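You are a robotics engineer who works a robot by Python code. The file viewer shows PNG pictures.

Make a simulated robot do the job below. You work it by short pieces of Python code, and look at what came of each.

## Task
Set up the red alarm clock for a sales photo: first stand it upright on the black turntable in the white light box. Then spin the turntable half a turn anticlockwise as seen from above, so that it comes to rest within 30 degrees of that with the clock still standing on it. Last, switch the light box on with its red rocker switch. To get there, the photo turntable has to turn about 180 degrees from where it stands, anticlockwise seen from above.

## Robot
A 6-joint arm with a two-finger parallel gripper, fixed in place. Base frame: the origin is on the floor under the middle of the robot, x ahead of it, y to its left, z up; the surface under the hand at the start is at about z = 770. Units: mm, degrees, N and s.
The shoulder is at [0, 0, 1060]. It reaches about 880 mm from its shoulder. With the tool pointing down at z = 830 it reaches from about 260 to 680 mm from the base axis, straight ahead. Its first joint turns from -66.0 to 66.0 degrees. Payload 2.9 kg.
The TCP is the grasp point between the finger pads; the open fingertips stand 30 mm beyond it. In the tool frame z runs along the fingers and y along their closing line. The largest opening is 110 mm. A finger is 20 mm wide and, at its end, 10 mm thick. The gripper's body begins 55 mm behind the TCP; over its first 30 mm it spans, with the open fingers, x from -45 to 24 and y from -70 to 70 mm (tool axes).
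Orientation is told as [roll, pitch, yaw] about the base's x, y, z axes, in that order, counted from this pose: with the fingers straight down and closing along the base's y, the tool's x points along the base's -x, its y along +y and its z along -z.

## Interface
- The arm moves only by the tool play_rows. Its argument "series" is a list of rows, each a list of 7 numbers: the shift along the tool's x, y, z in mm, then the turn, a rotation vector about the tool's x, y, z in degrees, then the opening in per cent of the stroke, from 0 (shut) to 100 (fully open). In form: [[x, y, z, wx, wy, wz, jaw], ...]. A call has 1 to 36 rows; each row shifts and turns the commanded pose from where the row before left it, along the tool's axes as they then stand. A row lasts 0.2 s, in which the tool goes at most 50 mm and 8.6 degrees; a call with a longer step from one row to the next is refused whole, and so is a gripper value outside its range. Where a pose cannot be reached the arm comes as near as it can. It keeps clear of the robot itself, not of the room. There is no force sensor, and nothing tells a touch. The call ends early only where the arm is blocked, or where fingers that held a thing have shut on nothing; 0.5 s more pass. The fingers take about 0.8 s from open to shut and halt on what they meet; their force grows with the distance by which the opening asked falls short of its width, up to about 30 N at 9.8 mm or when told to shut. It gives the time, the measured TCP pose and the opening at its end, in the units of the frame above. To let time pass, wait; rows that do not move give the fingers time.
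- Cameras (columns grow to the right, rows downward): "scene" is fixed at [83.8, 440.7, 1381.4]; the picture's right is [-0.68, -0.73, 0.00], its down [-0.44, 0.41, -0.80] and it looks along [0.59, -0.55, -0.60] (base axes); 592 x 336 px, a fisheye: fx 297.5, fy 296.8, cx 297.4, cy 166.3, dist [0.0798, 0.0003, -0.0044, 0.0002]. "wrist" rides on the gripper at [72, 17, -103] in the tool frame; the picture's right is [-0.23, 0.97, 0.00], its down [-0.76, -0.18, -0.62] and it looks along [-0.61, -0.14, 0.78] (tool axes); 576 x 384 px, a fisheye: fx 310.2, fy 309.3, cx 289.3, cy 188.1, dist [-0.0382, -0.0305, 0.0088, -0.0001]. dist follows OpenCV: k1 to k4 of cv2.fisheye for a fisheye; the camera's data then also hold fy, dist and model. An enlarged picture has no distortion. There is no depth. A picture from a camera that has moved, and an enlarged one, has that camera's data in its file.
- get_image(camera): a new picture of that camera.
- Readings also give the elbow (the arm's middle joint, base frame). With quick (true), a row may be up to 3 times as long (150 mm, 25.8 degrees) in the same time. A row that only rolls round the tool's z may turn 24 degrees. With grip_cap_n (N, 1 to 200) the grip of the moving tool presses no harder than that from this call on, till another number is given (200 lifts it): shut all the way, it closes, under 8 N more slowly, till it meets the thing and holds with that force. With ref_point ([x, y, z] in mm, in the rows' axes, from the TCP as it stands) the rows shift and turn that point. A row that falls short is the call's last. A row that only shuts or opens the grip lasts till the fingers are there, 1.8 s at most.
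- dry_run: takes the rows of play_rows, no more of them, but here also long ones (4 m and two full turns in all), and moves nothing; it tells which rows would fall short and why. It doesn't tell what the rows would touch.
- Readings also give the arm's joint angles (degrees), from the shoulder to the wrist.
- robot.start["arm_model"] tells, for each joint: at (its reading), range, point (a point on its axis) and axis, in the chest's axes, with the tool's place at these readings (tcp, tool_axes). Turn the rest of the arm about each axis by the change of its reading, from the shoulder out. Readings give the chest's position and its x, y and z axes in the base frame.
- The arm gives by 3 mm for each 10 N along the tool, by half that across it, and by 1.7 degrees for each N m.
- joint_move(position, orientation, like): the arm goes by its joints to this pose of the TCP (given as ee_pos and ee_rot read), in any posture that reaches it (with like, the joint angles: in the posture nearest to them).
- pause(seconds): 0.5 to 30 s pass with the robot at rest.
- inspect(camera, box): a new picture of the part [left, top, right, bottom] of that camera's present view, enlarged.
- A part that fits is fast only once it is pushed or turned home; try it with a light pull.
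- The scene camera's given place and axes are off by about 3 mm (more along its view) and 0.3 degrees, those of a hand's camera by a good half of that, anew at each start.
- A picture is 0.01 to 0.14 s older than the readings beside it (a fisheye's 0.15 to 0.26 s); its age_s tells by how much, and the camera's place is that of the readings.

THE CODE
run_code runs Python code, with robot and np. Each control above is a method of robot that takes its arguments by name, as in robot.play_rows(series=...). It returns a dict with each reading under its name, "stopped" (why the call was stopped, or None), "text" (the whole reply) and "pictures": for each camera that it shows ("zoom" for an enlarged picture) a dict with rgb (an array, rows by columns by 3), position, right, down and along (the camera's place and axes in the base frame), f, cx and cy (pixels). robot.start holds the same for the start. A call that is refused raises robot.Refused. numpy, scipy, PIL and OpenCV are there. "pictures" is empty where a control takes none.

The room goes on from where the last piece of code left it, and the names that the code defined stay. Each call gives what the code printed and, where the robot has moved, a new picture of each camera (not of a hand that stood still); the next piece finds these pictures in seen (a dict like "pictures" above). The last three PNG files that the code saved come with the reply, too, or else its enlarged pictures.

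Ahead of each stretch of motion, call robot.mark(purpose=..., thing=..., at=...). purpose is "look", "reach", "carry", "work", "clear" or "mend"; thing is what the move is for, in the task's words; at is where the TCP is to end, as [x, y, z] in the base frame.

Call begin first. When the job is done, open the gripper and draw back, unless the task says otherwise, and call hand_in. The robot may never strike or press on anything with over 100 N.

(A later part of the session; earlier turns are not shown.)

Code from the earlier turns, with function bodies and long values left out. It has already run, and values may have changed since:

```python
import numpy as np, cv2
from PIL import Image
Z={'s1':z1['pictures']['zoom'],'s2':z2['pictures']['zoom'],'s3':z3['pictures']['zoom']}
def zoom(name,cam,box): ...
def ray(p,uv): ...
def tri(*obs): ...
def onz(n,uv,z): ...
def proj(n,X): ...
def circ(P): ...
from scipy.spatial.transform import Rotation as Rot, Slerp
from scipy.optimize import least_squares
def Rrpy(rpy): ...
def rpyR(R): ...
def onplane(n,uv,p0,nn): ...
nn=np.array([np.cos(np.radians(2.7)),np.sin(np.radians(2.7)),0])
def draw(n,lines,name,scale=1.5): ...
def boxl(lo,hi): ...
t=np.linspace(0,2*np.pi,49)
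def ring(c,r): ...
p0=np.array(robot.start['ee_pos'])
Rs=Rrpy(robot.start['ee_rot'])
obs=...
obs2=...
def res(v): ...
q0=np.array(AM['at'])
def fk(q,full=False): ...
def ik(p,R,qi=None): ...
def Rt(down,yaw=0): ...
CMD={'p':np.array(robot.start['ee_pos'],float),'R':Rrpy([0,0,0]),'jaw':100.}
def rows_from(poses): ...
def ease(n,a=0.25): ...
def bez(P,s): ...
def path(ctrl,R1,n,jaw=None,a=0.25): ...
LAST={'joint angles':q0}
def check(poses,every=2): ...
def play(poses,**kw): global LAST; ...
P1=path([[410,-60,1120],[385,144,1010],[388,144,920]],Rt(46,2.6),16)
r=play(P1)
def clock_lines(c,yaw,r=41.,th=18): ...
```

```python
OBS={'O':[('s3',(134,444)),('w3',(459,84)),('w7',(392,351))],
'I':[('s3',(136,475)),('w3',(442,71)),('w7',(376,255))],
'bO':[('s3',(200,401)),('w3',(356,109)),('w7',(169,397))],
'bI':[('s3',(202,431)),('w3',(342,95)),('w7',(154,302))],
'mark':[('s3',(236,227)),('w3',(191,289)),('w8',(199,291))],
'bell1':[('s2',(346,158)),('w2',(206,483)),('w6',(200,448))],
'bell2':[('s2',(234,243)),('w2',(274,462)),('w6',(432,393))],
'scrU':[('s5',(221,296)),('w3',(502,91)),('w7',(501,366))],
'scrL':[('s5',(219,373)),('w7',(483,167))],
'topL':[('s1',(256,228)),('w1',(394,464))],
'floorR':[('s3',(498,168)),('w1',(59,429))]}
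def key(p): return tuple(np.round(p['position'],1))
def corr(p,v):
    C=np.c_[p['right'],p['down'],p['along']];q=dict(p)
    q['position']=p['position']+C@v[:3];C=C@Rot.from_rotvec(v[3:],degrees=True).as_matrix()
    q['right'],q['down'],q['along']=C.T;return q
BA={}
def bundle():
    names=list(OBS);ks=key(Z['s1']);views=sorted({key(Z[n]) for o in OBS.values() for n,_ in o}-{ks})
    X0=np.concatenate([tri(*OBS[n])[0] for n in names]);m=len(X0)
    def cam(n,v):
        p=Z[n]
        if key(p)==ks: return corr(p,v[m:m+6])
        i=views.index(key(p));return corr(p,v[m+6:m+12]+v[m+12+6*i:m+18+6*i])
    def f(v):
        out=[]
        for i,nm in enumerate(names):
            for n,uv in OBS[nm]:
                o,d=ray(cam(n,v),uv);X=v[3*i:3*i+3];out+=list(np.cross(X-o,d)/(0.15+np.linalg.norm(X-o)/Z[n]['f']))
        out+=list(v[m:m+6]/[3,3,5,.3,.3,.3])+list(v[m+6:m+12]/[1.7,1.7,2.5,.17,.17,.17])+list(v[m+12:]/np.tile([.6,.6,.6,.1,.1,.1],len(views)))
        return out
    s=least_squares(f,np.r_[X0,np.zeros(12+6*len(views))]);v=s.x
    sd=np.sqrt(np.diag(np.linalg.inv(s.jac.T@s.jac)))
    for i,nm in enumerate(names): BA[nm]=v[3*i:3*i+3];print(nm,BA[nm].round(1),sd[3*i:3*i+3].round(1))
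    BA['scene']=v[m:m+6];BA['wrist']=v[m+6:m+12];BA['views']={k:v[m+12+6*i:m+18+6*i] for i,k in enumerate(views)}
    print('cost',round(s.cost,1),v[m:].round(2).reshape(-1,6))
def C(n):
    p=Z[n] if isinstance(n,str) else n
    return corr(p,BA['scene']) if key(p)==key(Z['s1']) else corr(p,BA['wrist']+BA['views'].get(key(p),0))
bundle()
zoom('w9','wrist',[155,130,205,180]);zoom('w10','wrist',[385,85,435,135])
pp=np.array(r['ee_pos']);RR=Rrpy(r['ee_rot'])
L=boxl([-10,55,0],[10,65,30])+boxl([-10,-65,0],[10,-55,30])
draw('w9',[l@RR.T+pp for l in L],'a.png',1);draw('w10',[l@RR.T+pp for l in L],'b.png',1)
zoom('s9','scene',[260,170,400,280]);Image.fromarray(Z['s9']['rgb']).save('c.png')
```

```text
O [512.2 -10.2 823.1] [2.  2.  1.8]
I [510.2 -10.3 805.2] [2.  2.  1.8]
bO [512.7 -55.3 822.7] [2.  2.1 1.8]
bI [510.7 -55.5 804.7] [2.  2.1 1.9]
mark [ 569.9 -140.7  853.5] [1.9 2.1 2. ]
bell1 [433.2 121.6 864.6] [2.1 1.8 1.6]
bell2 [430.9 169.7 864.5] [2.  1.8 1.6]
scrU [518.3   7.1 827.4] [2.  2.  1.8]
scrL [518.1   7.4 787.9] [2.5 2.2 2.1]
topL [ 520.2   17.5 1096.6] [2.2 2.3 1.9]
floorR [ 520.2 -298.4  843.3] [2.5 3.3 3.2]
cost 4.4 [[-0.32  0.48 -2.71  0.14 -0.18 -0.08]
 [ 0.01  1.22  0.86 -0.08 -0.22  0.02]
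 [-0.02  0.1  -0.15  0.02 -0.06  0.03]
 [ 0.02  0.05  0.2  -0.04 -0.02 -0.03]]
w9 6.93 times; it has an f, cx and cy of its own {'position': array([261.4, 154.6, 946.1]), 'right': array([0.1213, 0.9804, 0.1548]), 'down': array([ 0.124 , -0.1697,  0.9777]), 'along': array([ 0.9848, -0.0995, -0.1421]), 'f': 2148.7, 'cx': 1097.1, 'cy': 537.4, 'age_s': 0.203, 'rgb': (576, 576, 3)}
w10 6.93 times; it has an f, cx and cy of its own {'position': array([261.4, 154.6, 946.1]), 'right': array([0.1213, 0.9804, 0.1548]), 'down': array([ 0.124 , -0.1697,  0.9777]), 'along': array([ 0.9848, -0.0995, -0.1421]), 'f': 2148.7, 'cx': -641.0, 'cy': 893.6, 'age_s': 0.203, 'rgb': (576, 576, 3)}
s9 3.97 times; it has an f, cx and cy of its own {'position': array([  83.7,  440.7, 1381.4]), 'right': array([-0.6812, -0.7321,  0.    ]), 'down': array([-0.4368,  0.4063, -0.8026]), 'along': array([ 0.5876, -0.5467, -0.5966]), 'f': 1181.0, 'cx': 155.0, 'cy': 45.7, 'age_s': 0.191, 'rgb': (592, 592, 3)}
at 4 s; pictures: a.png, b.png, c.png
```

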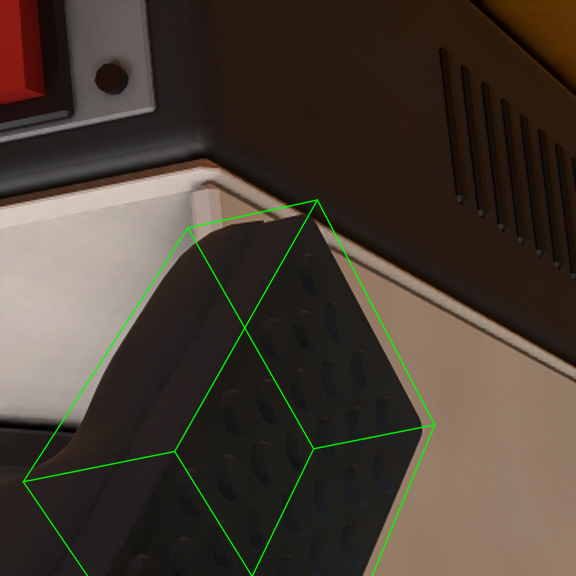

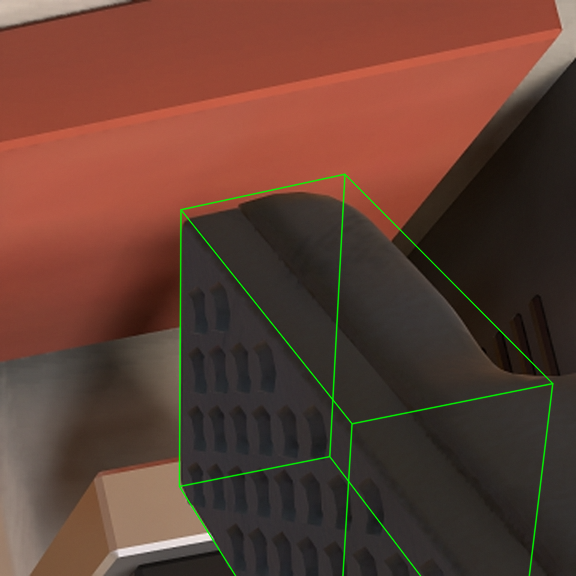

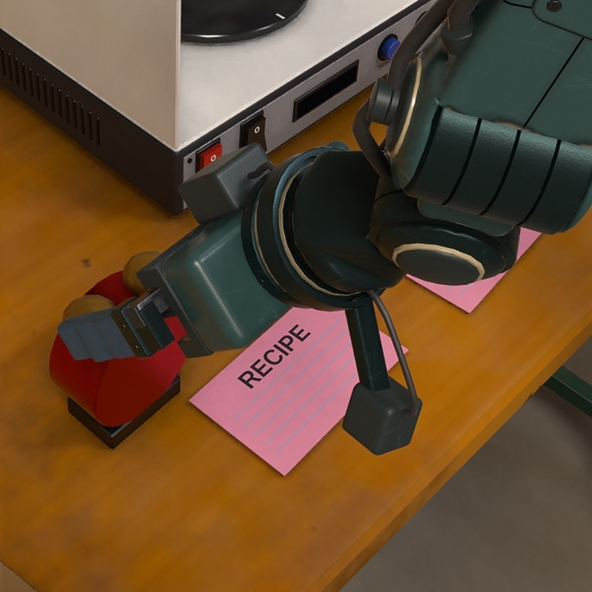

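```python
FIX=[('w9',(313,216),[9.6,-55,29.6]),('w9',(421,428),[-9.6,-55,29.6]),('w10',(183,219),[9.6,55,29.6]),('w10',(180,485),[-9.6,55,29.6])]
Ct=np.c_[[-0.23,0.97,0.],[-0.76,-0.18,-0.62],[-0.61,-0.14,0.78]]
for rr,w in ((robot.start,robot.start['pictures']['wrist']),(r,Z['W1'])):
    Rr=Rrpy(rr['ee_rot']);print((Rr.T@np.c_[w['right'],w['down'],w['along']]).T.round(4),Rr.T@(w['position']-rr['ee_pos']))
Ct=(Rrpy(r['ee_rot']).T@np.c_[Z['W1']['right'],Z['W1']['down'],Z['W1']['along']]+Rs.T@np.c_[Z['w1']['right'],Z['w1']['down'],Z['w1']['along']])/2
def toolcam(n):
    q=dict(Z[n] if isinstance(n,str) else n);q['position']=np.array([72.,17,-103]);q['right'],q['down'],q['along']=Ct.T;return q
def key(p): return 'scene' if abs(p['position'][2]-1381.4)<1 else tuple(np.round(p['position'],1))
def bundle():
    names=list(OBS);ks='scene';views=sorted({key(Z[n]) for o in OBS.values() for n,_ in o}-{ks})
    X0=np.concatenate([tri(*OBS[n])[0] for n in names]);m=len(X0)
    def cam(n,v):
        p=Z[n]
        if key(p)==ks: return corr(p,v[m:m+6])
        i=views.index(key(p));return corr(p,v[m+6:m+12]+v[m+12+6*i:m+18+6*i])
    def f(v):
        out=[]
        for i,nm in enumerate(names):
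            for n,uv in OBS[nm]:
                o,d=ray(cam(n,v),uv);X=v[3*i:3*i+3];out+=list(np.cross(X-o,d)/(0.15+np.linalg.norm(X-o)/Z[n]['f']))
        for n,uv,X in FIX:
            o,d=ray(corr(toolcam(n),v[m+6:m+12]),uv);out+=list(np.cross(X-o,d)/0.7)
        out+=list(v[m:m+6]/[2,2,4,.2,.2,.2])+list(v[m+6:m+12]/[1.2,1.2,2,.15,.15,.15])+list(v[m+12:]/np.tile([1,1,1,.1,.1,.1],len(views)))
        return out
    s=least_squares(f,np.r_[X0,np.zeros(12+6*len(views))]);v=s.x
    sd=np.sqrt(np.diag(np.linalg.inv(s.jac.T@s.jac)))
    for i,nm in enumerate(names): BA[nm]=v[3*i:3*i+3];print(nm,BA[nm].round(1),sd[3*i:3*i+3].round(1))
    BA['scene']=v[m:m+6];BA['wrist']=v[m+6:m+12];BA['views']={k:v[m+12+6*i:m+18+6*i] for i,k in enumerate(views)}
    print('cost',round(s.cost,1));print(v[m:].round(2).reshape(-1,6))
bundle()
obs3=[('w6',uv) for uv in [(57,190),(62,250),(95,315),(160,360),(235,375),(320,361),(390,326),(450,255),(481,170),(478,90),(445,28),(100,65)]]
tt=np.linspace(0,2*np.pi,2000)
def res(v):
    cx,cy,cz,yaw,ry=v
    e=np.array([-np.sin(yaw),np.cos(yaw),0]);Cc=np.array([cx,cy,cz])+np.outer(ry*np.cos(tt),e)+np.outer(ry*np.sin(tt),[0,0,1])
    return [np.linalg.norm(np.cross(Cc-o,d),axis=1).min() for o,d in rays]
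rays=[ray(C(nm),uv) for nm,uv in obs+obs2+obs3]
s=least_squares(res,[412,145,821,0.05,41],x_scale=[1,1,1,.02,1]);print(s.x.round(2),np.degrees(s.x[3]),np.round(s.fun,1))
print(tri((C('s2'),(417,394)),(C('w2'),(131,451))),tri((C('s1'),(404,574)),(C('w1'),(177,317))))
print([onz(C('s2'),uv,771) for uv in [(274,485),(191,413),(401,376)]])
print('camhousing',RR.T@(onplane(C('s9'),(382,417),pp+RR@[81,19,-114],RR[:,1])-pp),Rs.T@(onplane(C('s6'),(410,207),p0+Rs@[81,19,-114],Rs[:,1])-p0))
```

```text
[[-0.2264  0.9741 -0.0034]
 [-0.7627 -0.1794 -0.6214]
 [-0.6059 -0.1381  0.7835]] [  74.4          16.11758836 -104.52828969]
[[-2.267e-01  9.739e-01 -1.000e-04]
 [-7.616e-01 -1.773e-01 -6.233e-01]
 [-6.071e-01 -1.413e-01  7.819e-01]] [  71.43087707   15.84387125 -103.49106988]
O [511.7 -10.4 822.5] [1.5 1.1 1.4]
I [509.7 -10.5 804.6] [1.5 1.2 1.5]
bO [512.2 -55.5 822.2] [1.4 1.2 1.4]
bI [510.1 -55.7 804.2] [1.5 1.2 1.5]
mark [ 569.3 -140.8  852.9] [1.5 1.3 1.5]
bell1 [432.9 121.4 864. ] [1.5 1.  1.3]
bell2 [430.6 169.4 864. ] [1.4 1.  1.3]
scrU [517.8   6.9 826.8] [1.5 1.1 1.4]
scrL [517.6   7.2 787.4] [2.  1.5 1.9]
topL [ 519.8   17.2 1096. ] [1.8 1.7 1.5]
floorR [ 519.6 -298.6  842.5] [2.2 2.8 2.8]
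cost 5.1
[[-0.37  0.3  -2.11  0.08 -0.14 -0.07]
 [-0.32  0.56  0.86 -0.05 -0.21  0.03]
 [-0.09  0.35 -0.43  0.02 -0.07  0.04]
 [ 0.04  0.09  0.6  -0.04 -0.02 -0.03]]
[4.1169e+02 1.4451e+02 8.2117e+02 5.0000e-02 4.1520e+01] 2.700513815391048 [0.6 1.3 0.3 1.6 2.  1.5 0.3 0.8 0.5 1.1 0.8 0.  0.1 0.1 0.2 0.4 0.5 0.1
 0.2 0.  0.2 0.3 0.5 0.4 0.8 0.2 0.4 0.3 0.3 0.4 0.8 0.1 0.5 0.4 0.5 0.3]
(array([403.7, 117.4, 771.4]), [0.4, 0.4]) (array([402.1, -61.9, 770.8]), [0.1, 0.1])
[array([409.5, 174.6, 771. ]), array([448.5, 176.7, 771. ]), array([412.2, 116.1, 771. ])]
camhousing [  79.15958022   19.         -116.49315427] [  82.28803      19.         -114.24250376]
at 4 s; pictures: none, as the robot has not moved
```

```python
CMD['p']=CMD['p']+[-2,-0.2,1.3]
Rg=Rt(32,2.7);cc=np.array([430.5,145.4,821.]);pg=cc-8*Rg[:,2];print(pg)
P2=path([[400,144,860],pg],Rg,8,a=0.35)
check(P2,1)
```

```text
[423.72314675 145.08041171 825.23935411]
0 [387. 144. 917.] [  0. -44.   3.] 100 q [-35.  31.   0. 142.  25. -30.  37.] w [ 246.  137. 1061.]
1 [390. 144. 905.] [  0. -46.   3.] 100 q [-35.  34.   0. 142.  28. -34.  40.] w [ 246.  137. 1045.]
2 [396. 144. 886.] [  0. -48.   3.] 100 q [-36.  40.   0. 142.  32. -40.  46.] w [ 246.  137. 1020.]
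3 [402. 144. 867.] [  0. -51.   3.] 100 q [-37.  46.   0. 141.  38. -45.  53.] w [246. 137. 993.]
4 [410. 144. 849.] [  0. -54.   3.] 100 q [-38.  52.   0. 139.  46. -50.  60.] w [248. 137. 968.]
5 [417. 145. 835.] [  0. -56.   3.] 100 q [-38.  57.   0. 137.  52. -52.  67.] w [251. 137. 947.]
6 [422. 145. 828.] [  0. -58.   3.] 100 q [-39.  60.   0. 136.  56. -53.  72.] w [253. 137. 936.]
7 [424. 145. 825.] [  0. -58.   3.] 100 q [-39.  61.   0. 135.  58. -54.  73.] w [253. 137. 932.]
max step 20.6 2.7
every row is in reach
at 4 s; pictures: scene, wrist
```

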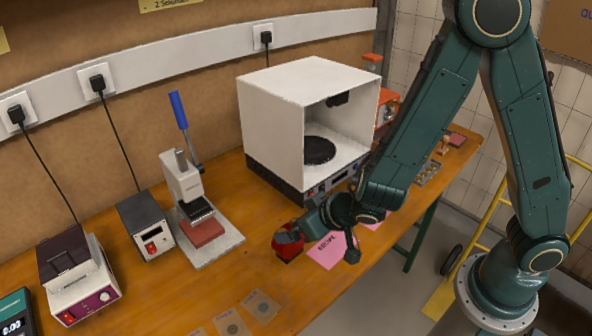

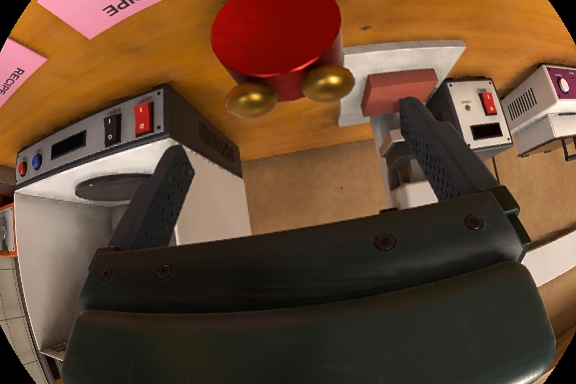

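```python
robot.mark(purpose='reach',thing='red alarm clock',at=[float(a) for a in pg.round()])
r=play(P2)
Z['W2']=robot.get_image(camera='wrist')['pictures']['wrist']
draw(C('W2'),clock_lines(cc,2.7,41.5),'a.png',1.6)
zoom('s10','scene',[260,190,380,290]);Image.fromarray(Z['s10']['rgb']).save('b.png')
```

```text
time: 5.4
ee_pos: [424.0, 146.4, 825.1]
ee_rot: [-0.2, -58.0, 3.0]
opening: 109.8
joint angles: [-38.6, 60.7, 0.0, 135.2, 57.0, -53.7, 72.1]
elbow: [262.3, 207.7, 1215.3]
joints allow a turn about the tool's z of: [100.0, -240.0]
chest position: [0.6, 0.0, 1060.5]
chest axes: [[1.0, 0.0, 0.0], [0.0, 1.0, 0.0], [0.0, 0.0, 1.0]]
stopped None cmd [423.7 145.1 825.2] [  0.  -58.    2.7] err [ 0.3  1.3 -0.1]
s10 4.64 times; it has an f, cx and cy of its own {'position': array([  83.7,  440.7, 1381.4]), 'right': array([-0.6812, -0.7321,  0.    ]), 'down': array([-0.4368,  0.4064, -0.8026]), 'along': array([ 0.5876, -0.5467, -0.5966]), 'f': 1380.3, 'cx': 182.3, 'cy': -66.8, 'age_s': 0.194, 'rgb': (592, 592, 3)}
at 5 s; pictures: scene, wrist, a.png, b.png
```

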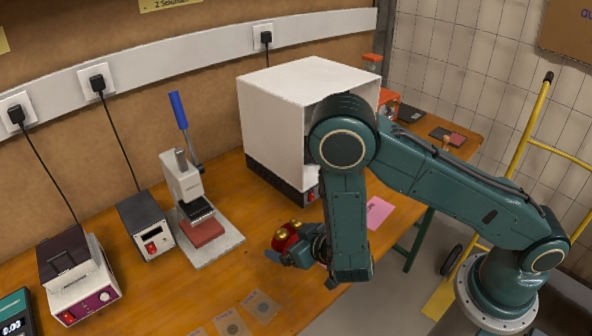

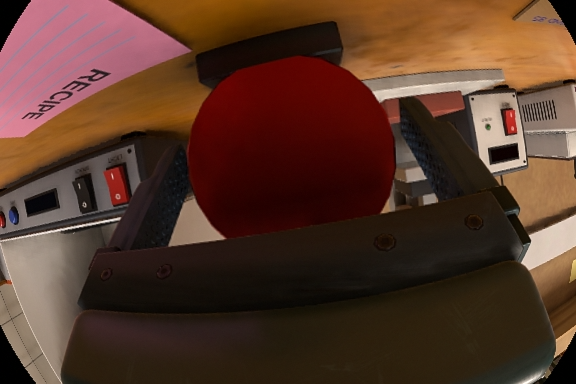

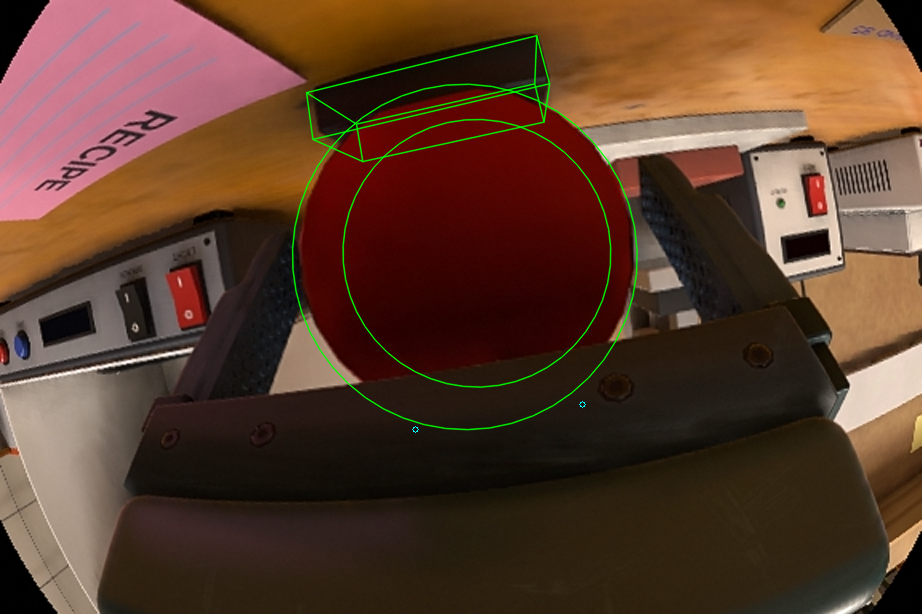

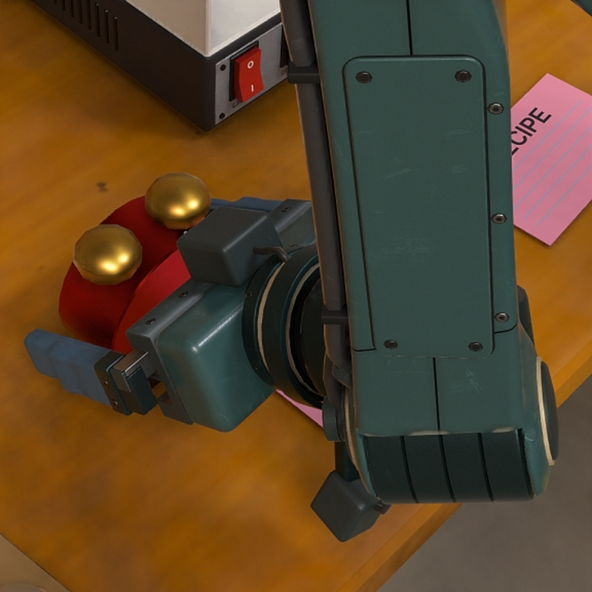

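```python
zoom('w11','wrist',[65,145,140,220]);Image.fromarray(Z['w11']['rgb']).save('a.png')
zoom('w12','wrist',[180,15,350,100]);Image.fromarray(Z['w12']['rgb']).save('b.png')
r=play([(CMD['p'],CMD['R'],0.)],grip_cap_n=30)
rg=r
zoom('w13','wrist',[180,15,350,100]);Image.fromarray(Z['w13']['rgb']).save('c.png')
```

```text
w11 4.60 times; it has an f, cx and cy of its own {'position': array([299. , 155.8, 819.1]), 'right': array([0.0737, 0.979 , 0.1899]), 'down': array([-0.1157, -0.1808,  0.9766]), 'along': array([ 0.9906, -0.0939,  0.1   ]), 'f': 1427.8, 'cx': 1331.0, 'cy': 321.6, 'age_s': 0.206, 'rgb': (576, 576, 3)}
w12 2.83 times; it has an f, cx and cy of its own {'position': array([299. , 155.8, 819.1]), 'right': array([0.0737, 0.979 , 0.1899]), 'down': array([-0.1157, -0.1808,  0.9766]), 'along': array([ 0.9906, -0.0939,  0.1   ]), 'f': 878.8, 'cx': 375.9, 'cy': 716.0, 'age_s': 0.206, 'rgb': (576, 576, 3)}
time: 6.7
ee_pos: [424.0, 144.4, 825.0]
ee_rot: [-0.3, -57.9, 3.0]
opening: 83.1
joint angles: [-38.4, 60.7, 0.0, 135.1, 56.9, -53.8, 71.7]
elbow: [259.0, 207.6, 1214.0]
joints allow a turn about the tool's z of: [100.0, -240.0]
chest position: [0.6, 0.0, 1060.5]
chest axes: [[1.0, 0.0, 0.0], [0.0, 1.0, 0.0], [0.0, 0.0, 1.0]]
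stopped None cmd [423.7 145.1 825.2] [  0.  -58.    2.7] err [ 0.3 -0.7 -0.2]
w13 2.83 times; it has an f, cx and cy of its own {'position': array([296.7, 155.2, 818.6]), 'right': array([0.0719, 0.9788, 0.1916]), 'down': array([-0.1142, -0.1827,  0.9765]), 'along': array([ 0.9909, -0.0921,  0.0987]), 'f': 878.8, 'cx': 375.9, 'cy': 716.0, 'age_s': 0.202, 'rgb': (576, 576, 3)}
at 7 s; pictures: scene, wrist, a.png, b.png, c.png
```

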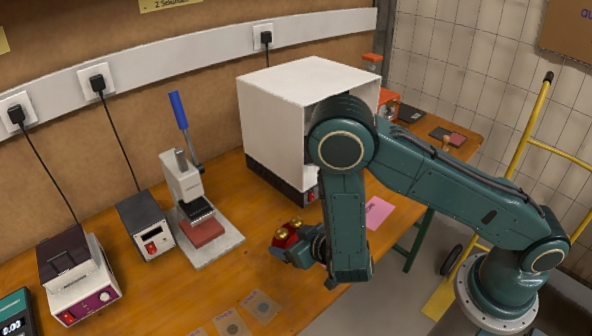

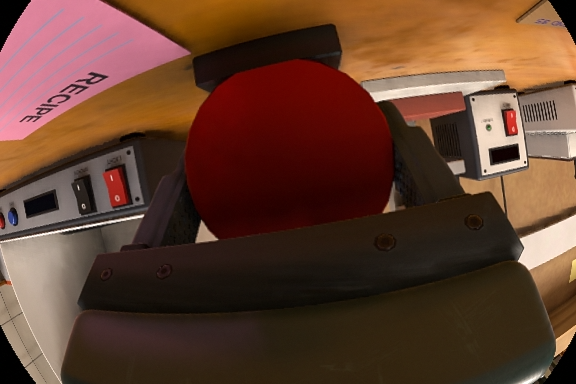

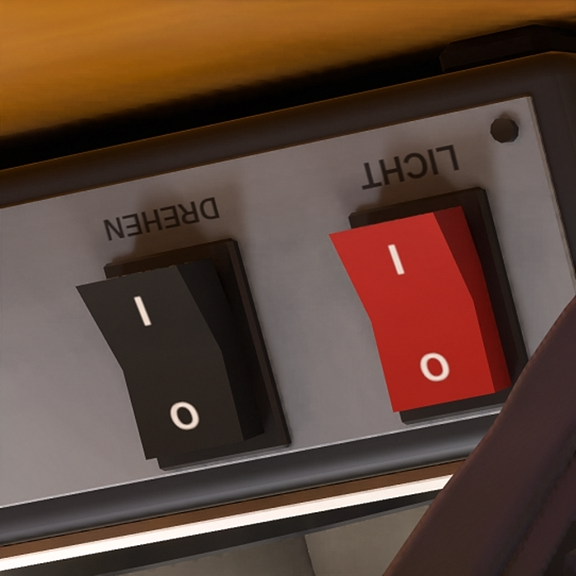

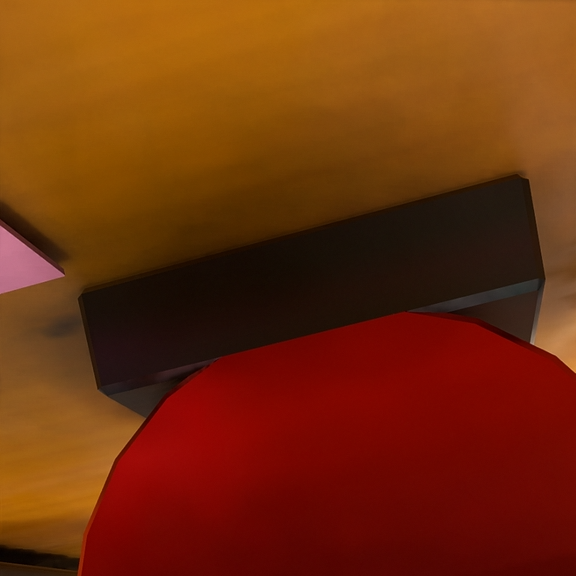

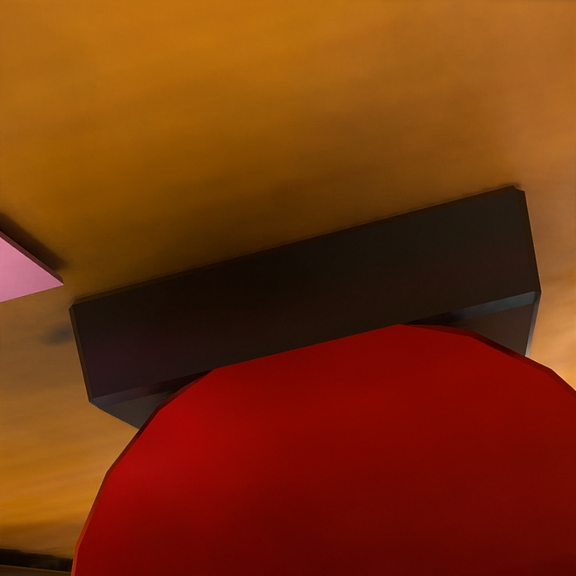

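```python
OBS['O'].append(('w11',(434,367)));OBS['I'].append(('w11',(396,260)));OBS['bO'].append(('w11',(184,416)));OBS['bI'].append(('w11',(142,311)));OBS['scrL'].append(('w11',(504,130)))
OBS['card']=[('s2',(417,394)),('w2',(131,451)),('w12',(65,273))]
bundle()
P3=path([[424,145,935],[435,60,955],[440,-125,960],[492,-135,955]],Rt(32,0),17,a=0.3)
check(P3,1)
```

```text
O [512.8  -9.9 822.3] [1.3 1.  1. ]
I [510.7 -10.  804.6] [1.3 1.  1. ]
bO [513.1 -54.9 822.2] [1.3 1.1 1. ]
bI [511.1 -55.1 804.3] [1.3 1.1 1. ]
mark [ 570.4 -140.4  852.9] [1.3 1.2 1.2]
bell1 [433.8 121.9 864.1] [1.4 0.9 1. ]
bell2 [431.4 170.1 864.1] [1.4 0.9 1. ]
scrU [518.7   7.5 826.9] [1.3 1.  1. ]
scrL [518.7   7.6 787.2] [1.5 1.1 1.1]
topL [ 520.5   17.9 1096.1] [1.7 1.6 1.4]
floorR [ 520.8 -298.4  842.2] [2.1 2.7 2.6]
card [404.  118.1 772. ] [1.5 0.9 1.1]
cost 7.6
[[-0.86  0.35 -1.94  0.1  -0.17 -0.05]
 [-0.36  0.53  0.55 -0.1  -0.21  0.07]
 [ 0.45  0.38  0.2   0.02 -0.02  0.05]
 [-0.75  0.13 -0.98 -0.01 -0.06 -0.  ]
 [ 0.21  0.35  0.66 -0.06 -0.01 -0.02]]
0 [424. 145. 829.] [  0. -58.   3.] 0 q [-39.  60.   0. 136.  57. -54.  72.] w [253. 137. 935.]
1 [424. 145. 839.] [ -0. -58.   3.] 0 q [-38.  58.   0. 137.  56. -53.  70.] w [254. 137. 946.]
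2 [424. 142. 855.] [  0. -58.   2.] 0 q [-38.  55.   0. 138.  53. -52.  67.] w [254. 135. 962.]
3 [425. 136. 875.] [  0. -58.   2.] 0 q [-36.  50.   0. 139.  49. -51.  62.] w [255. 129. 981.]
4 [426. 123. 895.] [ -0. -58.   2.] 0 q [-33.  45.   0. 141.  44. -51.  55.] w [ 256.  117. 1002.]
5 [428. 103. 914.] [  0. -58.   2.] 0 q [-28.  40.   0. 143.  38. -52.  46.] w [ 258.   97. 1021.]
6 [431.  76. 928.] [ -0. -58.   2.] 0 q [-21.  36.   0. 144.  28. -53.  34.] w [ 261.   71. 1035.]
7 [434.  45. 939.] [ -0. -58.   1.] 0 q [-12.  33.   0. 145.  16. -54.  18.] w [ 264.   41. 1046.]
8 [439.  10. 947.] [ -0. -58.   1.] 0 q [ -2.  30.   0. 144.   0. -53.   1.] w [ 268.    7. 1053.]
9 [444. -25. 952.] [ -0. -58.   1.] 0 q [  9.  30.   0. 143. -13. -50. -15.] w [ 274.  -28. 1058.]
10 [451. -60. 955.] [ -0. -58.   1.] 0 q [ 17.  30.   0. 141. -22. -46. -26.] w [ 280.  -62. 1061.]
11 [459. -91. 956.] [  0. -58.   1.] 0 q [ 23.  31.   0. 138. -27. -42. -32.] w [ 289.  -93. 1063.]
12 [ 469. -114.  957.] [  0. -58.   0.] 0 q [ 26.  33.   0. 135. -29. -38. -34.] w [ 299. -115. 1063.]
13 [ 478. -127.  956.] [ -0. -58.   0.] 0 q [ 28.  33.   0. 132. -30. -36. -34.] w [ 308. -127. 1063.]
14 [ 485. -133.  956.] [ -0. -58.   0.] 0 q [ 28.  34.   0. 130. -29. -35. -34.] w [ 315. -133. 1062.]
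15 [ 490. -135.  955.] [ -0. -58.   0.] 0 q [ 28.  34.   0. 129. -29. -35. -33.] w [ 320. -135. 1062.]
16 [ 492. -135.  955.] [ -0. -58.   0.] 0 q [ 28.  35.   0. 129. -29. -35. -33.] w [ 322. -135. 1062.]
max step 36.5 0.2
every row is in reach
at 7 s; pictures: scene, wrist
```

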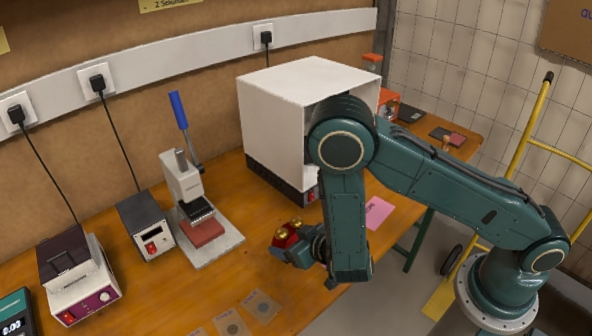

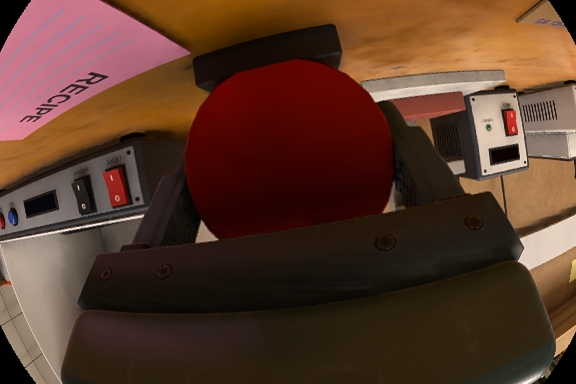

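```python
P3=path([[426,145,935],[455,60,955],[450,-130,960],[495,-138,955]],Rt(32,0),16,a=0.3)
robot.mark(purpose='carry',thing='red alarm clock',at=[640,-140,906])
r=play(P3)
zoom('w14','wrist',[180,15,350,100]);Image.fromarray(Z['w14']['rgb']).save('a.png')
zoom('s11','scene',[280,70,420,210]);Image.fromarray(Z['s11']['rgb']).save('b.png')
```

```text
time: 10.2
ee_pos: [495.2, -138.1, 955.4]
ee_rot: [-0.5, -58.1, 0.6]
opening: 83.1
joint angles: [27.7, 34.8, 0.0, 128.0, -28.4, -34.2, -32.7]
elbow: [206.5, -108.8, 1345.0]
joints allow a turn about the tool's z of: [200.0, -140.0]
chest position: [0.6, 0.0, 1060.5]
chest axes: [[1.0, 0.0, 0.0], [0.0, 1.0, 0.0], [0.0, 0.0, 1.0]]
stopped None cmd [ 495. -138.  955.] [ -0. -58.   0.] err [ 0.2 -0.1  0.4]
w14 2.83 times; it has an f, cx and cy of its own {'position': array([ 368.9, -121.6,  947.8]), 'right': array([0.1181, 0.9749, 0.1888]), 'down': array([-0.1246, -0.174 ,  0.9768]), 'along': array([ 0.9852, -0.1388,  0.1009]), 'f': 878.8, 'cx': 375.9, 'cy': 716.0, 'age_s': 0.223, 'rgb': (576, 576, 3)}
s11 3.95 times; it has an f, cx and cy of its own {'position': array([  83.8,  440.6, 1381.4]), 'right': array([-0.6812, -0.7321,  0.    ]), 'down': array([-0.4368,  0.4064, -0.8026]), 'along': array([ 0.5876, -0.5467, -0.5966]), 'f': 1175.7, 'cx': 70.7, 'cy': 410.1, 'age_s': 0.178, 'rgb': (592, 592, 3)}
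at 10 s; pictures: scene, wrist, a.png, b.png
```

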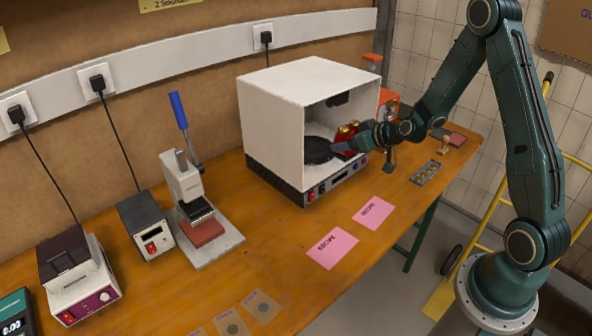

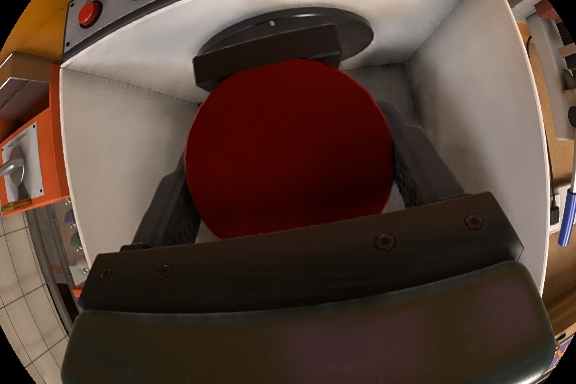

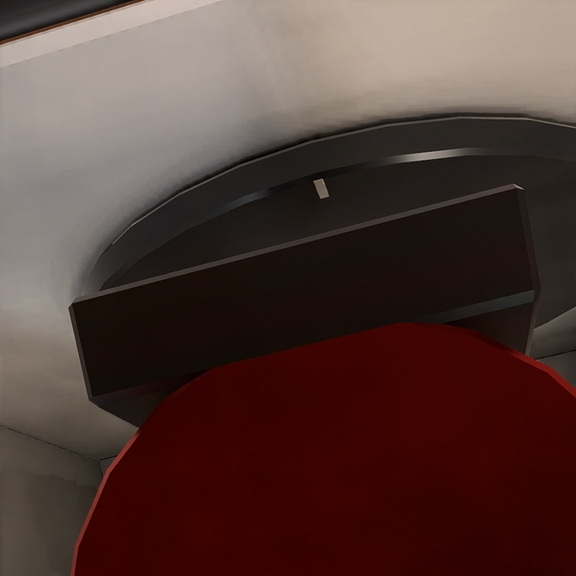

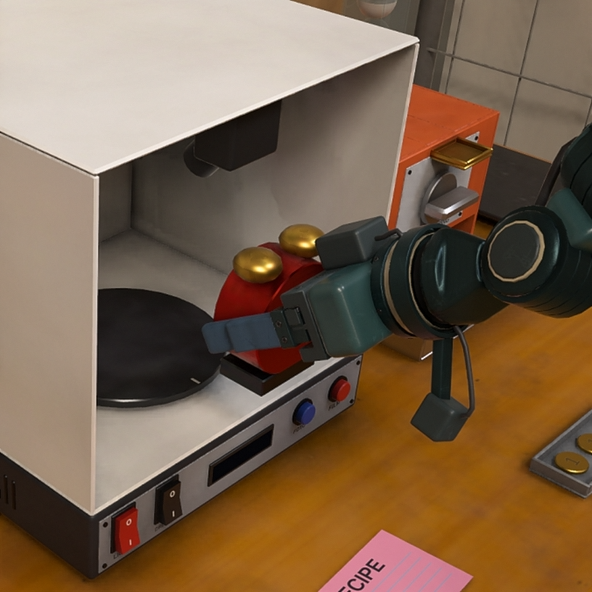

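```python
OBS['mark'].append(('w14',(321,188)))
bundle()
zt=BA['mark'][2]-0.3
print(circ([onz(C('s3'),uv,zt) for uv in [(88,87),(130,85),(200,96),(250,121),(283,165),(275,205),(240,236),(170,256),(100,257)]]))
print(circ([onz(C('w3'),uv,zt) for uv in [(225,276),(150,289),(90,329),(50,390),(43,440),(70,505),(160,541),(230,532)]]))
ch=tri((C('s4'),(376,314)),(C('w4'),(132,268)));print('roofcam',ch,onplane(C('s4'),(240,363),[0,-140,0],np.array([0,1.,0])))
# base bottom edge from table views
print([onplane(C('w13'),uv,[411,145,0],nn).round(1) for uv in [(76,300),(513,185)]],[onplane(C('w12'),uv,[411,145,0],nn).round(1) for uv in [(86,288),(518,174)]])
pp=np.array(r['ee_pos']);RR=Rrpy(r['ee_rot'])
print([onplane(C('w14'),uv,[495-12.7,145,0],np.array([1.,0,0])).round(1) for uv in [(76,299),(513,184)]])
HAND=boxl([-45,-14,-105],[-20,14,-72])+boxl([-22,-62,-100],[22,62,-55])+[ring([0,0,-125],37)]
draw(C('s11'),[l@RR.T+pp for l in HAND]+boxl([533,-165,1050],[565,-115,1093]),'a.png',1.5)
```

```text
O [512.9 -10.1 822.4] [1.3 0.9 0.9]
I [510.8 -10.2 804.7] [1.3 0.9 0.9]
bO [513.2 -55.1 822.3] [1.2 0.9 0.9]
bI [511.1 -55.3 804.4] [1.3 0.9 0.9]
mark [ 570.5 -140.7  853.1] [1.3 0.9 1. ]
bell1 [433.9 121.8 864.1] [1.4 0.8 1. ]
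bell2 [431.5 170.  864.2] [1.3 0.8 1. ]
scrU [518.8   7.3 827. ] [1.3 0.9 0.9]
scrL [518.9   7.4 787.3] [1.5 1.  1. ]
topL [ 520.5   17.7 1096.3] [1.7 1.6 1.4]
floorR [ 520.8 -298.6  842.5] [2.1 2.6 2.5]
card [404.1 118.  772.1] [1.5 0.9 1.1]
cost 7.7
[[-0.89  0.32 -2.26  0.12 -0.17 -0.04]
 [-0.35  0.52  0.47 -0.11 -0.21  0.06]
 [ 0.4   0.48  0.21  0.01 -0.02  0.05]
 [-0.79  0.21 -0.96 -0.02 -0.06 -0.  ]
 [ 0.12  0.45  0.67 -0.07 -0.02 -0.02]
 [ 0.15 -0.25 -0.14  0.01  0.    0.  ]]
(array([ 649.7, -139.9]), np.float64(84.9), array([-0.1,  0.2,  0.5, -0.6, -0.3,  0.1,  0.8, -0.3, -0.2]))
(array([ 649. , -141.6]), np.float64(84.4), array([-0.9,  1. ,  0.5, -0.4, -0.9,  0.6, -0.1,  0.1]))
roofcam (array([ 534.7, -164. , 1050.4]), [0.1, 0.1]) [ 576.28312745 -140.         1024.50007343]
[array([412.4, 115.9, 770.7]), array([409.7, 172.3, 770.8])] [array([412.3, 117.4, 770.8]), array([409.7, 172.3, 770.9])]
[array([ 482.3, -166.1,  900. ]), array([ 482.3, -109.8,  899.9])]
at 10 s; pictures: a.png
```

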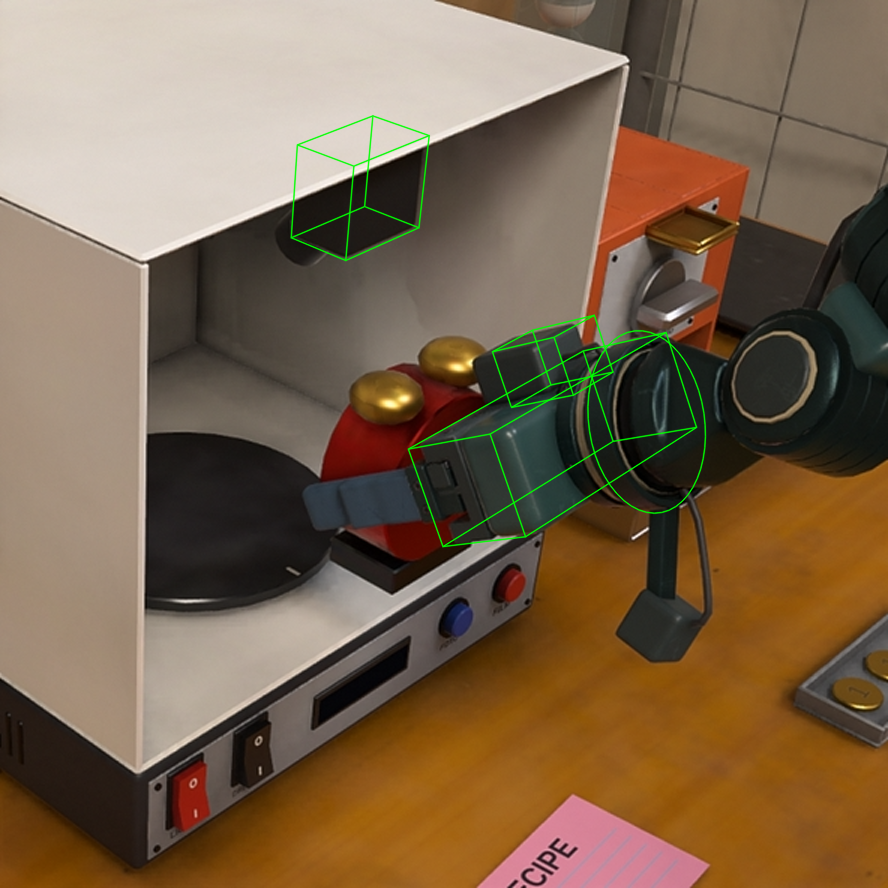

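```python
TC=np.array([649.3,-140.5,852.7])
P4=path([[545,-140,915],[642,-140.5,917],[642,-140.5,923],[642,-140.5,906.8]],Rt(32,0),13,a=0.3)
for p,_,_ in P4: print(p.round(1))
d=robot.dry_run(series=rows_from(P4));print(d['text'])
if 'every row' in d['text']:
    robot.mark(purpose='carry',thing='red alarm clock',at=[642,-140.5,907])
    r=play(P4)
    zoom('w15','wrist',[180,15,350,100]);Image.fromarray(Z['w15']['rgb']).save('a.png')
    zoom('s12','scene',[295,85,385,175]);Image.fromarray(Z['s12']['rgb']).save('b.png')
```

```text
[ 497.9 -138.1  952.8]
[ 507.1 -138.4  946.7]
[ 523.8 -138.9  938.4]
[ 548.5 -139.4  930. ]
[ 575.1 -139.8  924.1]
[ 598.6 -140.1  920.8]
[ 617.3 -140.3  919. ]
[ 630.5 -140.4  917.6]
[ 638.2 -140.5  915.9]
[ 641.3 -140.5  913.1]
[ 641.9 -140.5  910. ]
[ 642.  -140.5  907.7]
[ 642.  -140.5  906.8]
every row is in reach
time: 13.1
ee_pos: [642.6, -140.6, 909.1]
ee_rot: [-0.2, -58.3, 0.3]
opening: 83.1
joint angles: [18.6, 51.7, 0.0, 97.0, -17.4, -24.4, -17.6]
elbow: [289.0, -97.0, 1266.5]
joints allow a turn about the tool's z of: [190.0, -150.0]
chest position: [0.5, 0.0, 1060.5]
chest axes: [[1.0, 0.0, 0.0001], [0.0, 1.0, 0.0], [-0.0001, 0.0, 1.0]]
stopped None cmd [ 642.  -140.5  906.8] [  0. -58.  -0.] err [ 0.6 -0.1  2.3]
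w15 2.83 times; it has an f, cx and cy of its own {'position': array([ 517.8, -124. ,  901.8]), 'right': array([0.1174, 0.9747, 0.1903]), 'down': array([-0.1266, -0.1754,  0.9763]), 'along': array([ 0.985 , -0.1387,  0.1028]), 'f': 878.8, 'cx': 375.9, 'cy': 716.0, 'age_s': 0.214, 'rgb': (576, 576, 3)}
s12 6.31 times; it has an f, cx and cy of its own {'position': array([  83.7,  440.7, 1381.4]), 'right': array([-0.6812, -0.7321,  0.    ]), 'down': array([-0.4367,  0.4063, -0.8026]), 'along': array([ 0.5876, -0.5467, -0.5965]), 'f': 1876.8, 'cx': 15.3, 'cy': 535.6, 'age_s': 0.168, 'rgb': (592, 592, 3)}
at 13 s; pictures: scene, wrist, a.png, b.png
```

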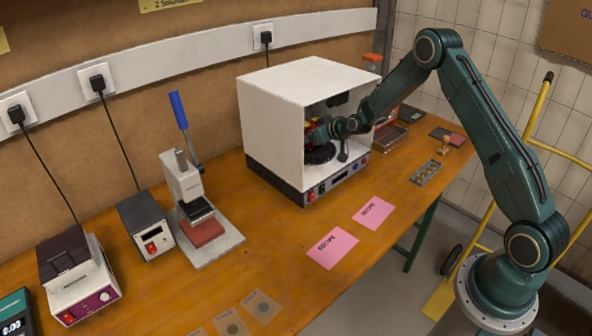

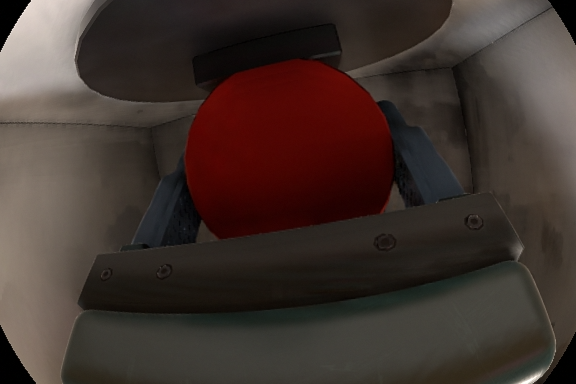

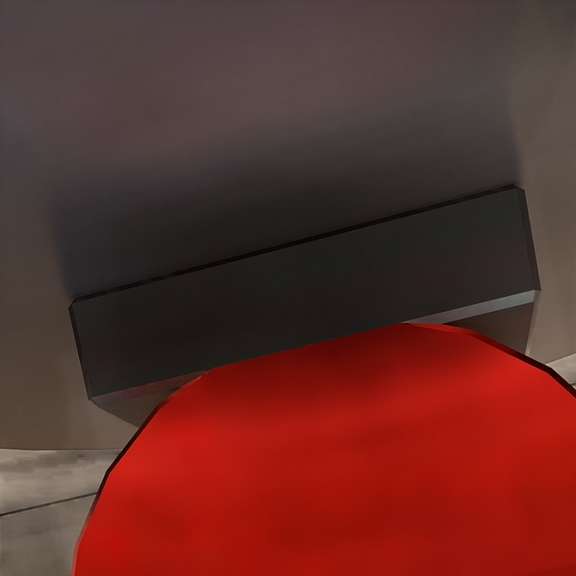

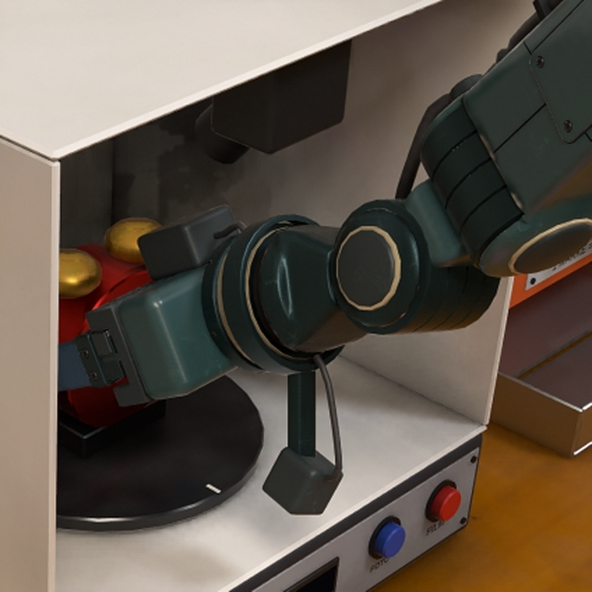

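```python
print(onz(C('s12'),(81,457),852.7),onz(C('s12'),(213,488),853))
robot.mark(purpose='clear',thing='red alarm clock',at=[582,-138,910])
P5=[(CMD['p'],CMD['R'],100.)]+path([[600,-140.5,908],[582,-138,910]],Rt(34,0),5,jaw=100.,a=0.4)
r=play(P5)
zoom('w16','wrist',[150,0,430,200]);Image.fromarray(Z['w16']['rgb']).save('a.png')
zoom('s13','scene',[295,100,365,170]);Image.fromarray(Z['s13']['rgb']).save('b.png')
```

```text
[ 635.  -112.3  852.7] [ 571.2 -140.5  853. ]
time: 15.4
ee_pos: [582.7, -138.5, 910.6]
ee_rot: [-0.2, -56.2, 0.2]
opening: 110.0
joint angles: [21.0, 46.3, 0.0, 109.7, -19.9, -28.7, -22.1]
elbow: [266.7, -102.3, 1292.4]
joints allow a turn about the tool's z of: [190.0, -150.0]
chest position: [0.6, 0.0, 1060.5]
chest axes: [[1.0, 0.0, 0.0], [0.0, 1.0, 0.0], [0.0, 0.0, 1.0]]
stopped None cmd [ 582. -138.  910.] [ -0. -56.   0.] err [ 0.7 -0.5  0.6]
w16 1.57 times; it has an f, cx and cy of its own {'position': array([ 457.6, -121.8,  908. ]), 'right': array([0.1257, 0.9746, 0.1856]), 'down': array([-0.0929, -0.1747,  0.9802]), 'along': array([ 0.9877, -0.1405,  0.0686]), 'f': 485.6, 'cx': 285.9, 'cy': 471.9, 'age_s': 0.206, 'rgb': (576, 576, 3)}
s13 7.42 times; it has an f, cx and cy of its own {'position': array([  83.8,  440.7, 1381.4]), 'right': array([-0.6812, -0.7321,  0.    ]), 'down': array([-0.4368,  0.4064, -0.8026]), 'along': array([ 0.5876, -0.5467, -0.5966]), 'f': 2208.4, 'cx': 47.2, 'cy': 535.1, 'age_s': 0.194, 'rgb': (592, 592, 3)}
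at 15 s; pictures: scene, wrist, a.png, b.png
```

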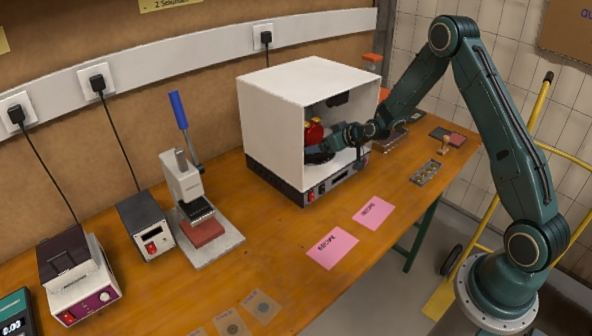

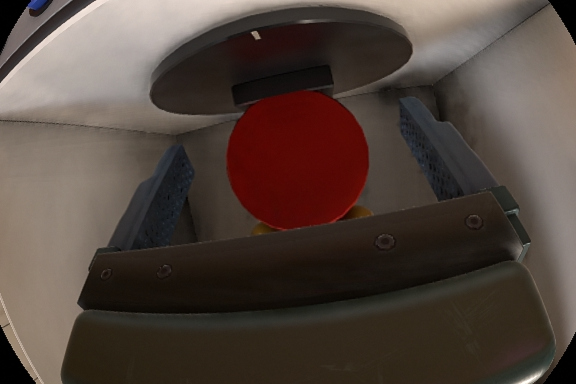

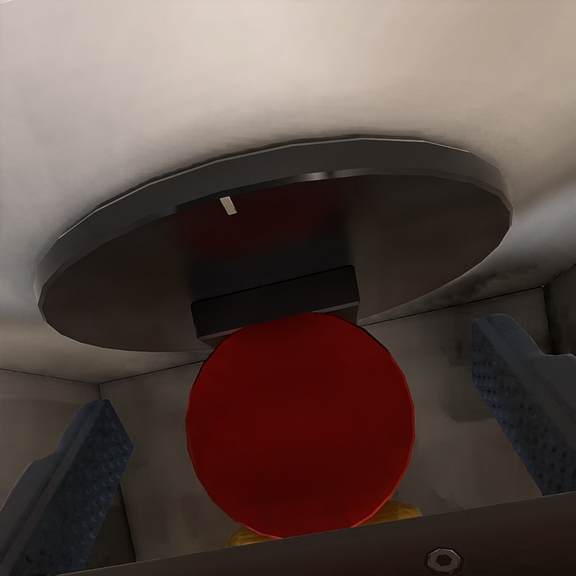

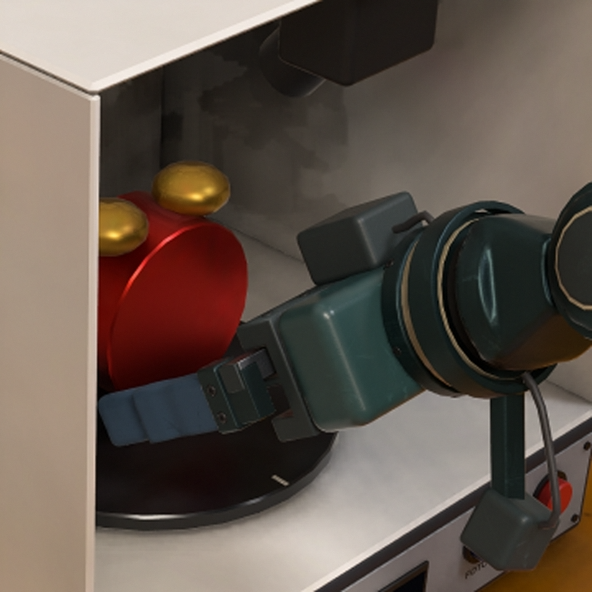

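```python
OBS['mark'].append(('w16',(228,205)))
bundle()
zt=BA['mark'][2]-0.3
print(circ([onz(C('w16'),uv,zt) for uv in [(40,303),(60,334),(130,351),(195,350),(440,297),(495,252),(511,213),(470,185),(400,175),(320,179),(220,195),(130,228),(70,265)]]))
print('base',onz(C('w16'),(192,303),zt),onz(C('w16'),(353,265),zt))
Rsn=Rt(38,0);EDGE=np.array([9.7,0,29.7]);RAD=68.
def tcp_at(phi,dz,R=Rsn,rad=RAD): return TC+[rad*np.cos(np.radians(phi)),rad*np.sin(np.radians(phi)),dz]-R@EDGE
ph=tcp_at(90,6);print(ph)
P6=path([[575,-72,908],[578,-70,900],[ph[0]-8,ph[1],ph[2]+8],ph],Rsn,11,jaw=0.,a=0.3)
check(P6,1)
```

```text
O [513.  -10.1 822.7] [1.2 0.8 0.8]
I [511.  -10.2 804.9] [1.3 0.8 0.9]
bO [513.3 -55.1 822.6] [1.2 0.9 0.8]
bI [511.3 -55.3 804.7] [1.2 0.9 0.9]
mark [ 570.6 -140.6  853.5] [1.3 0.8 0.9]
bell1 [434.  121.8 864.3] [1.4 0.8 1. ]
bell2 [431.6 170.  864.3] [1.3 0.8 1. ]
scrU [518.9   7.3 827.3] [1.3 0.8 0.9]
scrL [519.    7.4 787.6] [1.4 0.9 0.9]
topL [ 520.6   17.8 1096.6] [1.7 1.5 1.3]
floorR [ 520.8 -298.5  843. ] [2.1 2.6 2.4]
card [404.2 118.  772.2] [1.5 0.8 1.1]
cost 8.2
[[-0.91  0.33 -2.53  0.14 -0.17 -0.04]
 [-0.4   0.47  0.4  -0.14 -0.19  0.05]
 [ 0.44  0.61  0.24  0.   -0.01  0.04]
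 [-0.73  0.35 -0.87 -0.02 -0.06 -0.01]
 [ 0.15  0.52  0.67 -0.07 -0.02 -0.02]
 [ 0.28 -0.01  0.01 -0.    0.01  0.01]
 [-0.28 -0.56 -0.34  0.01 -0.01 -0.  ]]
(array([ 654.8, -139. ]), np.float64(86.5), array([ 2. ,  0.7, -1.5, -5.3,  8.7, -3.9, -3.2, -2.5, -1.3, -0.2,  2. ,
        1.9,  1.5]))
base [ 634.6 -170.8  853.2] [ 635.  -111.4  853.2]
[631.86799693 -72.5        884.62885013]
0 [ 581. -133.  910.] [ -0. -56.   0.] 0 q [ 20.  46.   0. 110. -19. -29. -21.] w [ 415. -133. 1023.]
1 [ 580. -119.  909.] [ -0. -56.   0.] 0 q [ 19.  46.   0. 111. -18. -30. -20.] w [ 414. -119. 1023.]
2 [ 580. -102.  908.] [ -0. -55.   0.] 0 q [ 16.  45.   0. 113. -15. -31. -17.] w [ 414. -102. 1022.]
3 [582. -87. 905.] [ -0. -55.   0.] 0 q [ 14.  45.   0. 113. -13. -31. -15.] w [ 418.  -87. 1021.]
4 [588. -78. 902.] [ -0. -54.   0.] 0 q [ 12.  46.   0. 111. -11. -30. -13.] w [ 425.  -78. 1019.]
5 [597. -74. 898.] [ -0. -54.   0.] 0 q [ 11.  47.   0. 109. -10. -29. -12.] w [ 435.  -74. 1017.]
6 [609. -72. 894.] [ -0. -53.   0.] 0 q [ 10.  48.   0. 106.  -9. -27. -11.] w [ 448.  -72. 1015.]
7 [621. -72. 890.] [ -0. -53.   0.] 0 q [ 10.  49.   0. 103.  -9. -25. -10.] w [ 461.  -72. 1012.]
8 [628. -72. 887.] [ -0. -52.   0.] 0 q [ 10.  50.   0. 102.  -9. -24. -10.] w [ 469.  -72. 1010.]
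9 [631. -72. 885.] [ -0. -52.   0.] 0 q [ 10.  51.   0. 101.  -8. -23.  -9.] w [ 473.  -73. 1009.]
10 [632. -72. 885.] [  0. -52.   0.] 0 q [ 10.  51.   0. 100.  -8. -23.  -9.] w [ 474.  -73. 1008.]
max step 17.6 0.5
every row is in reach
at 15 s; pictures: scene, wrist
```

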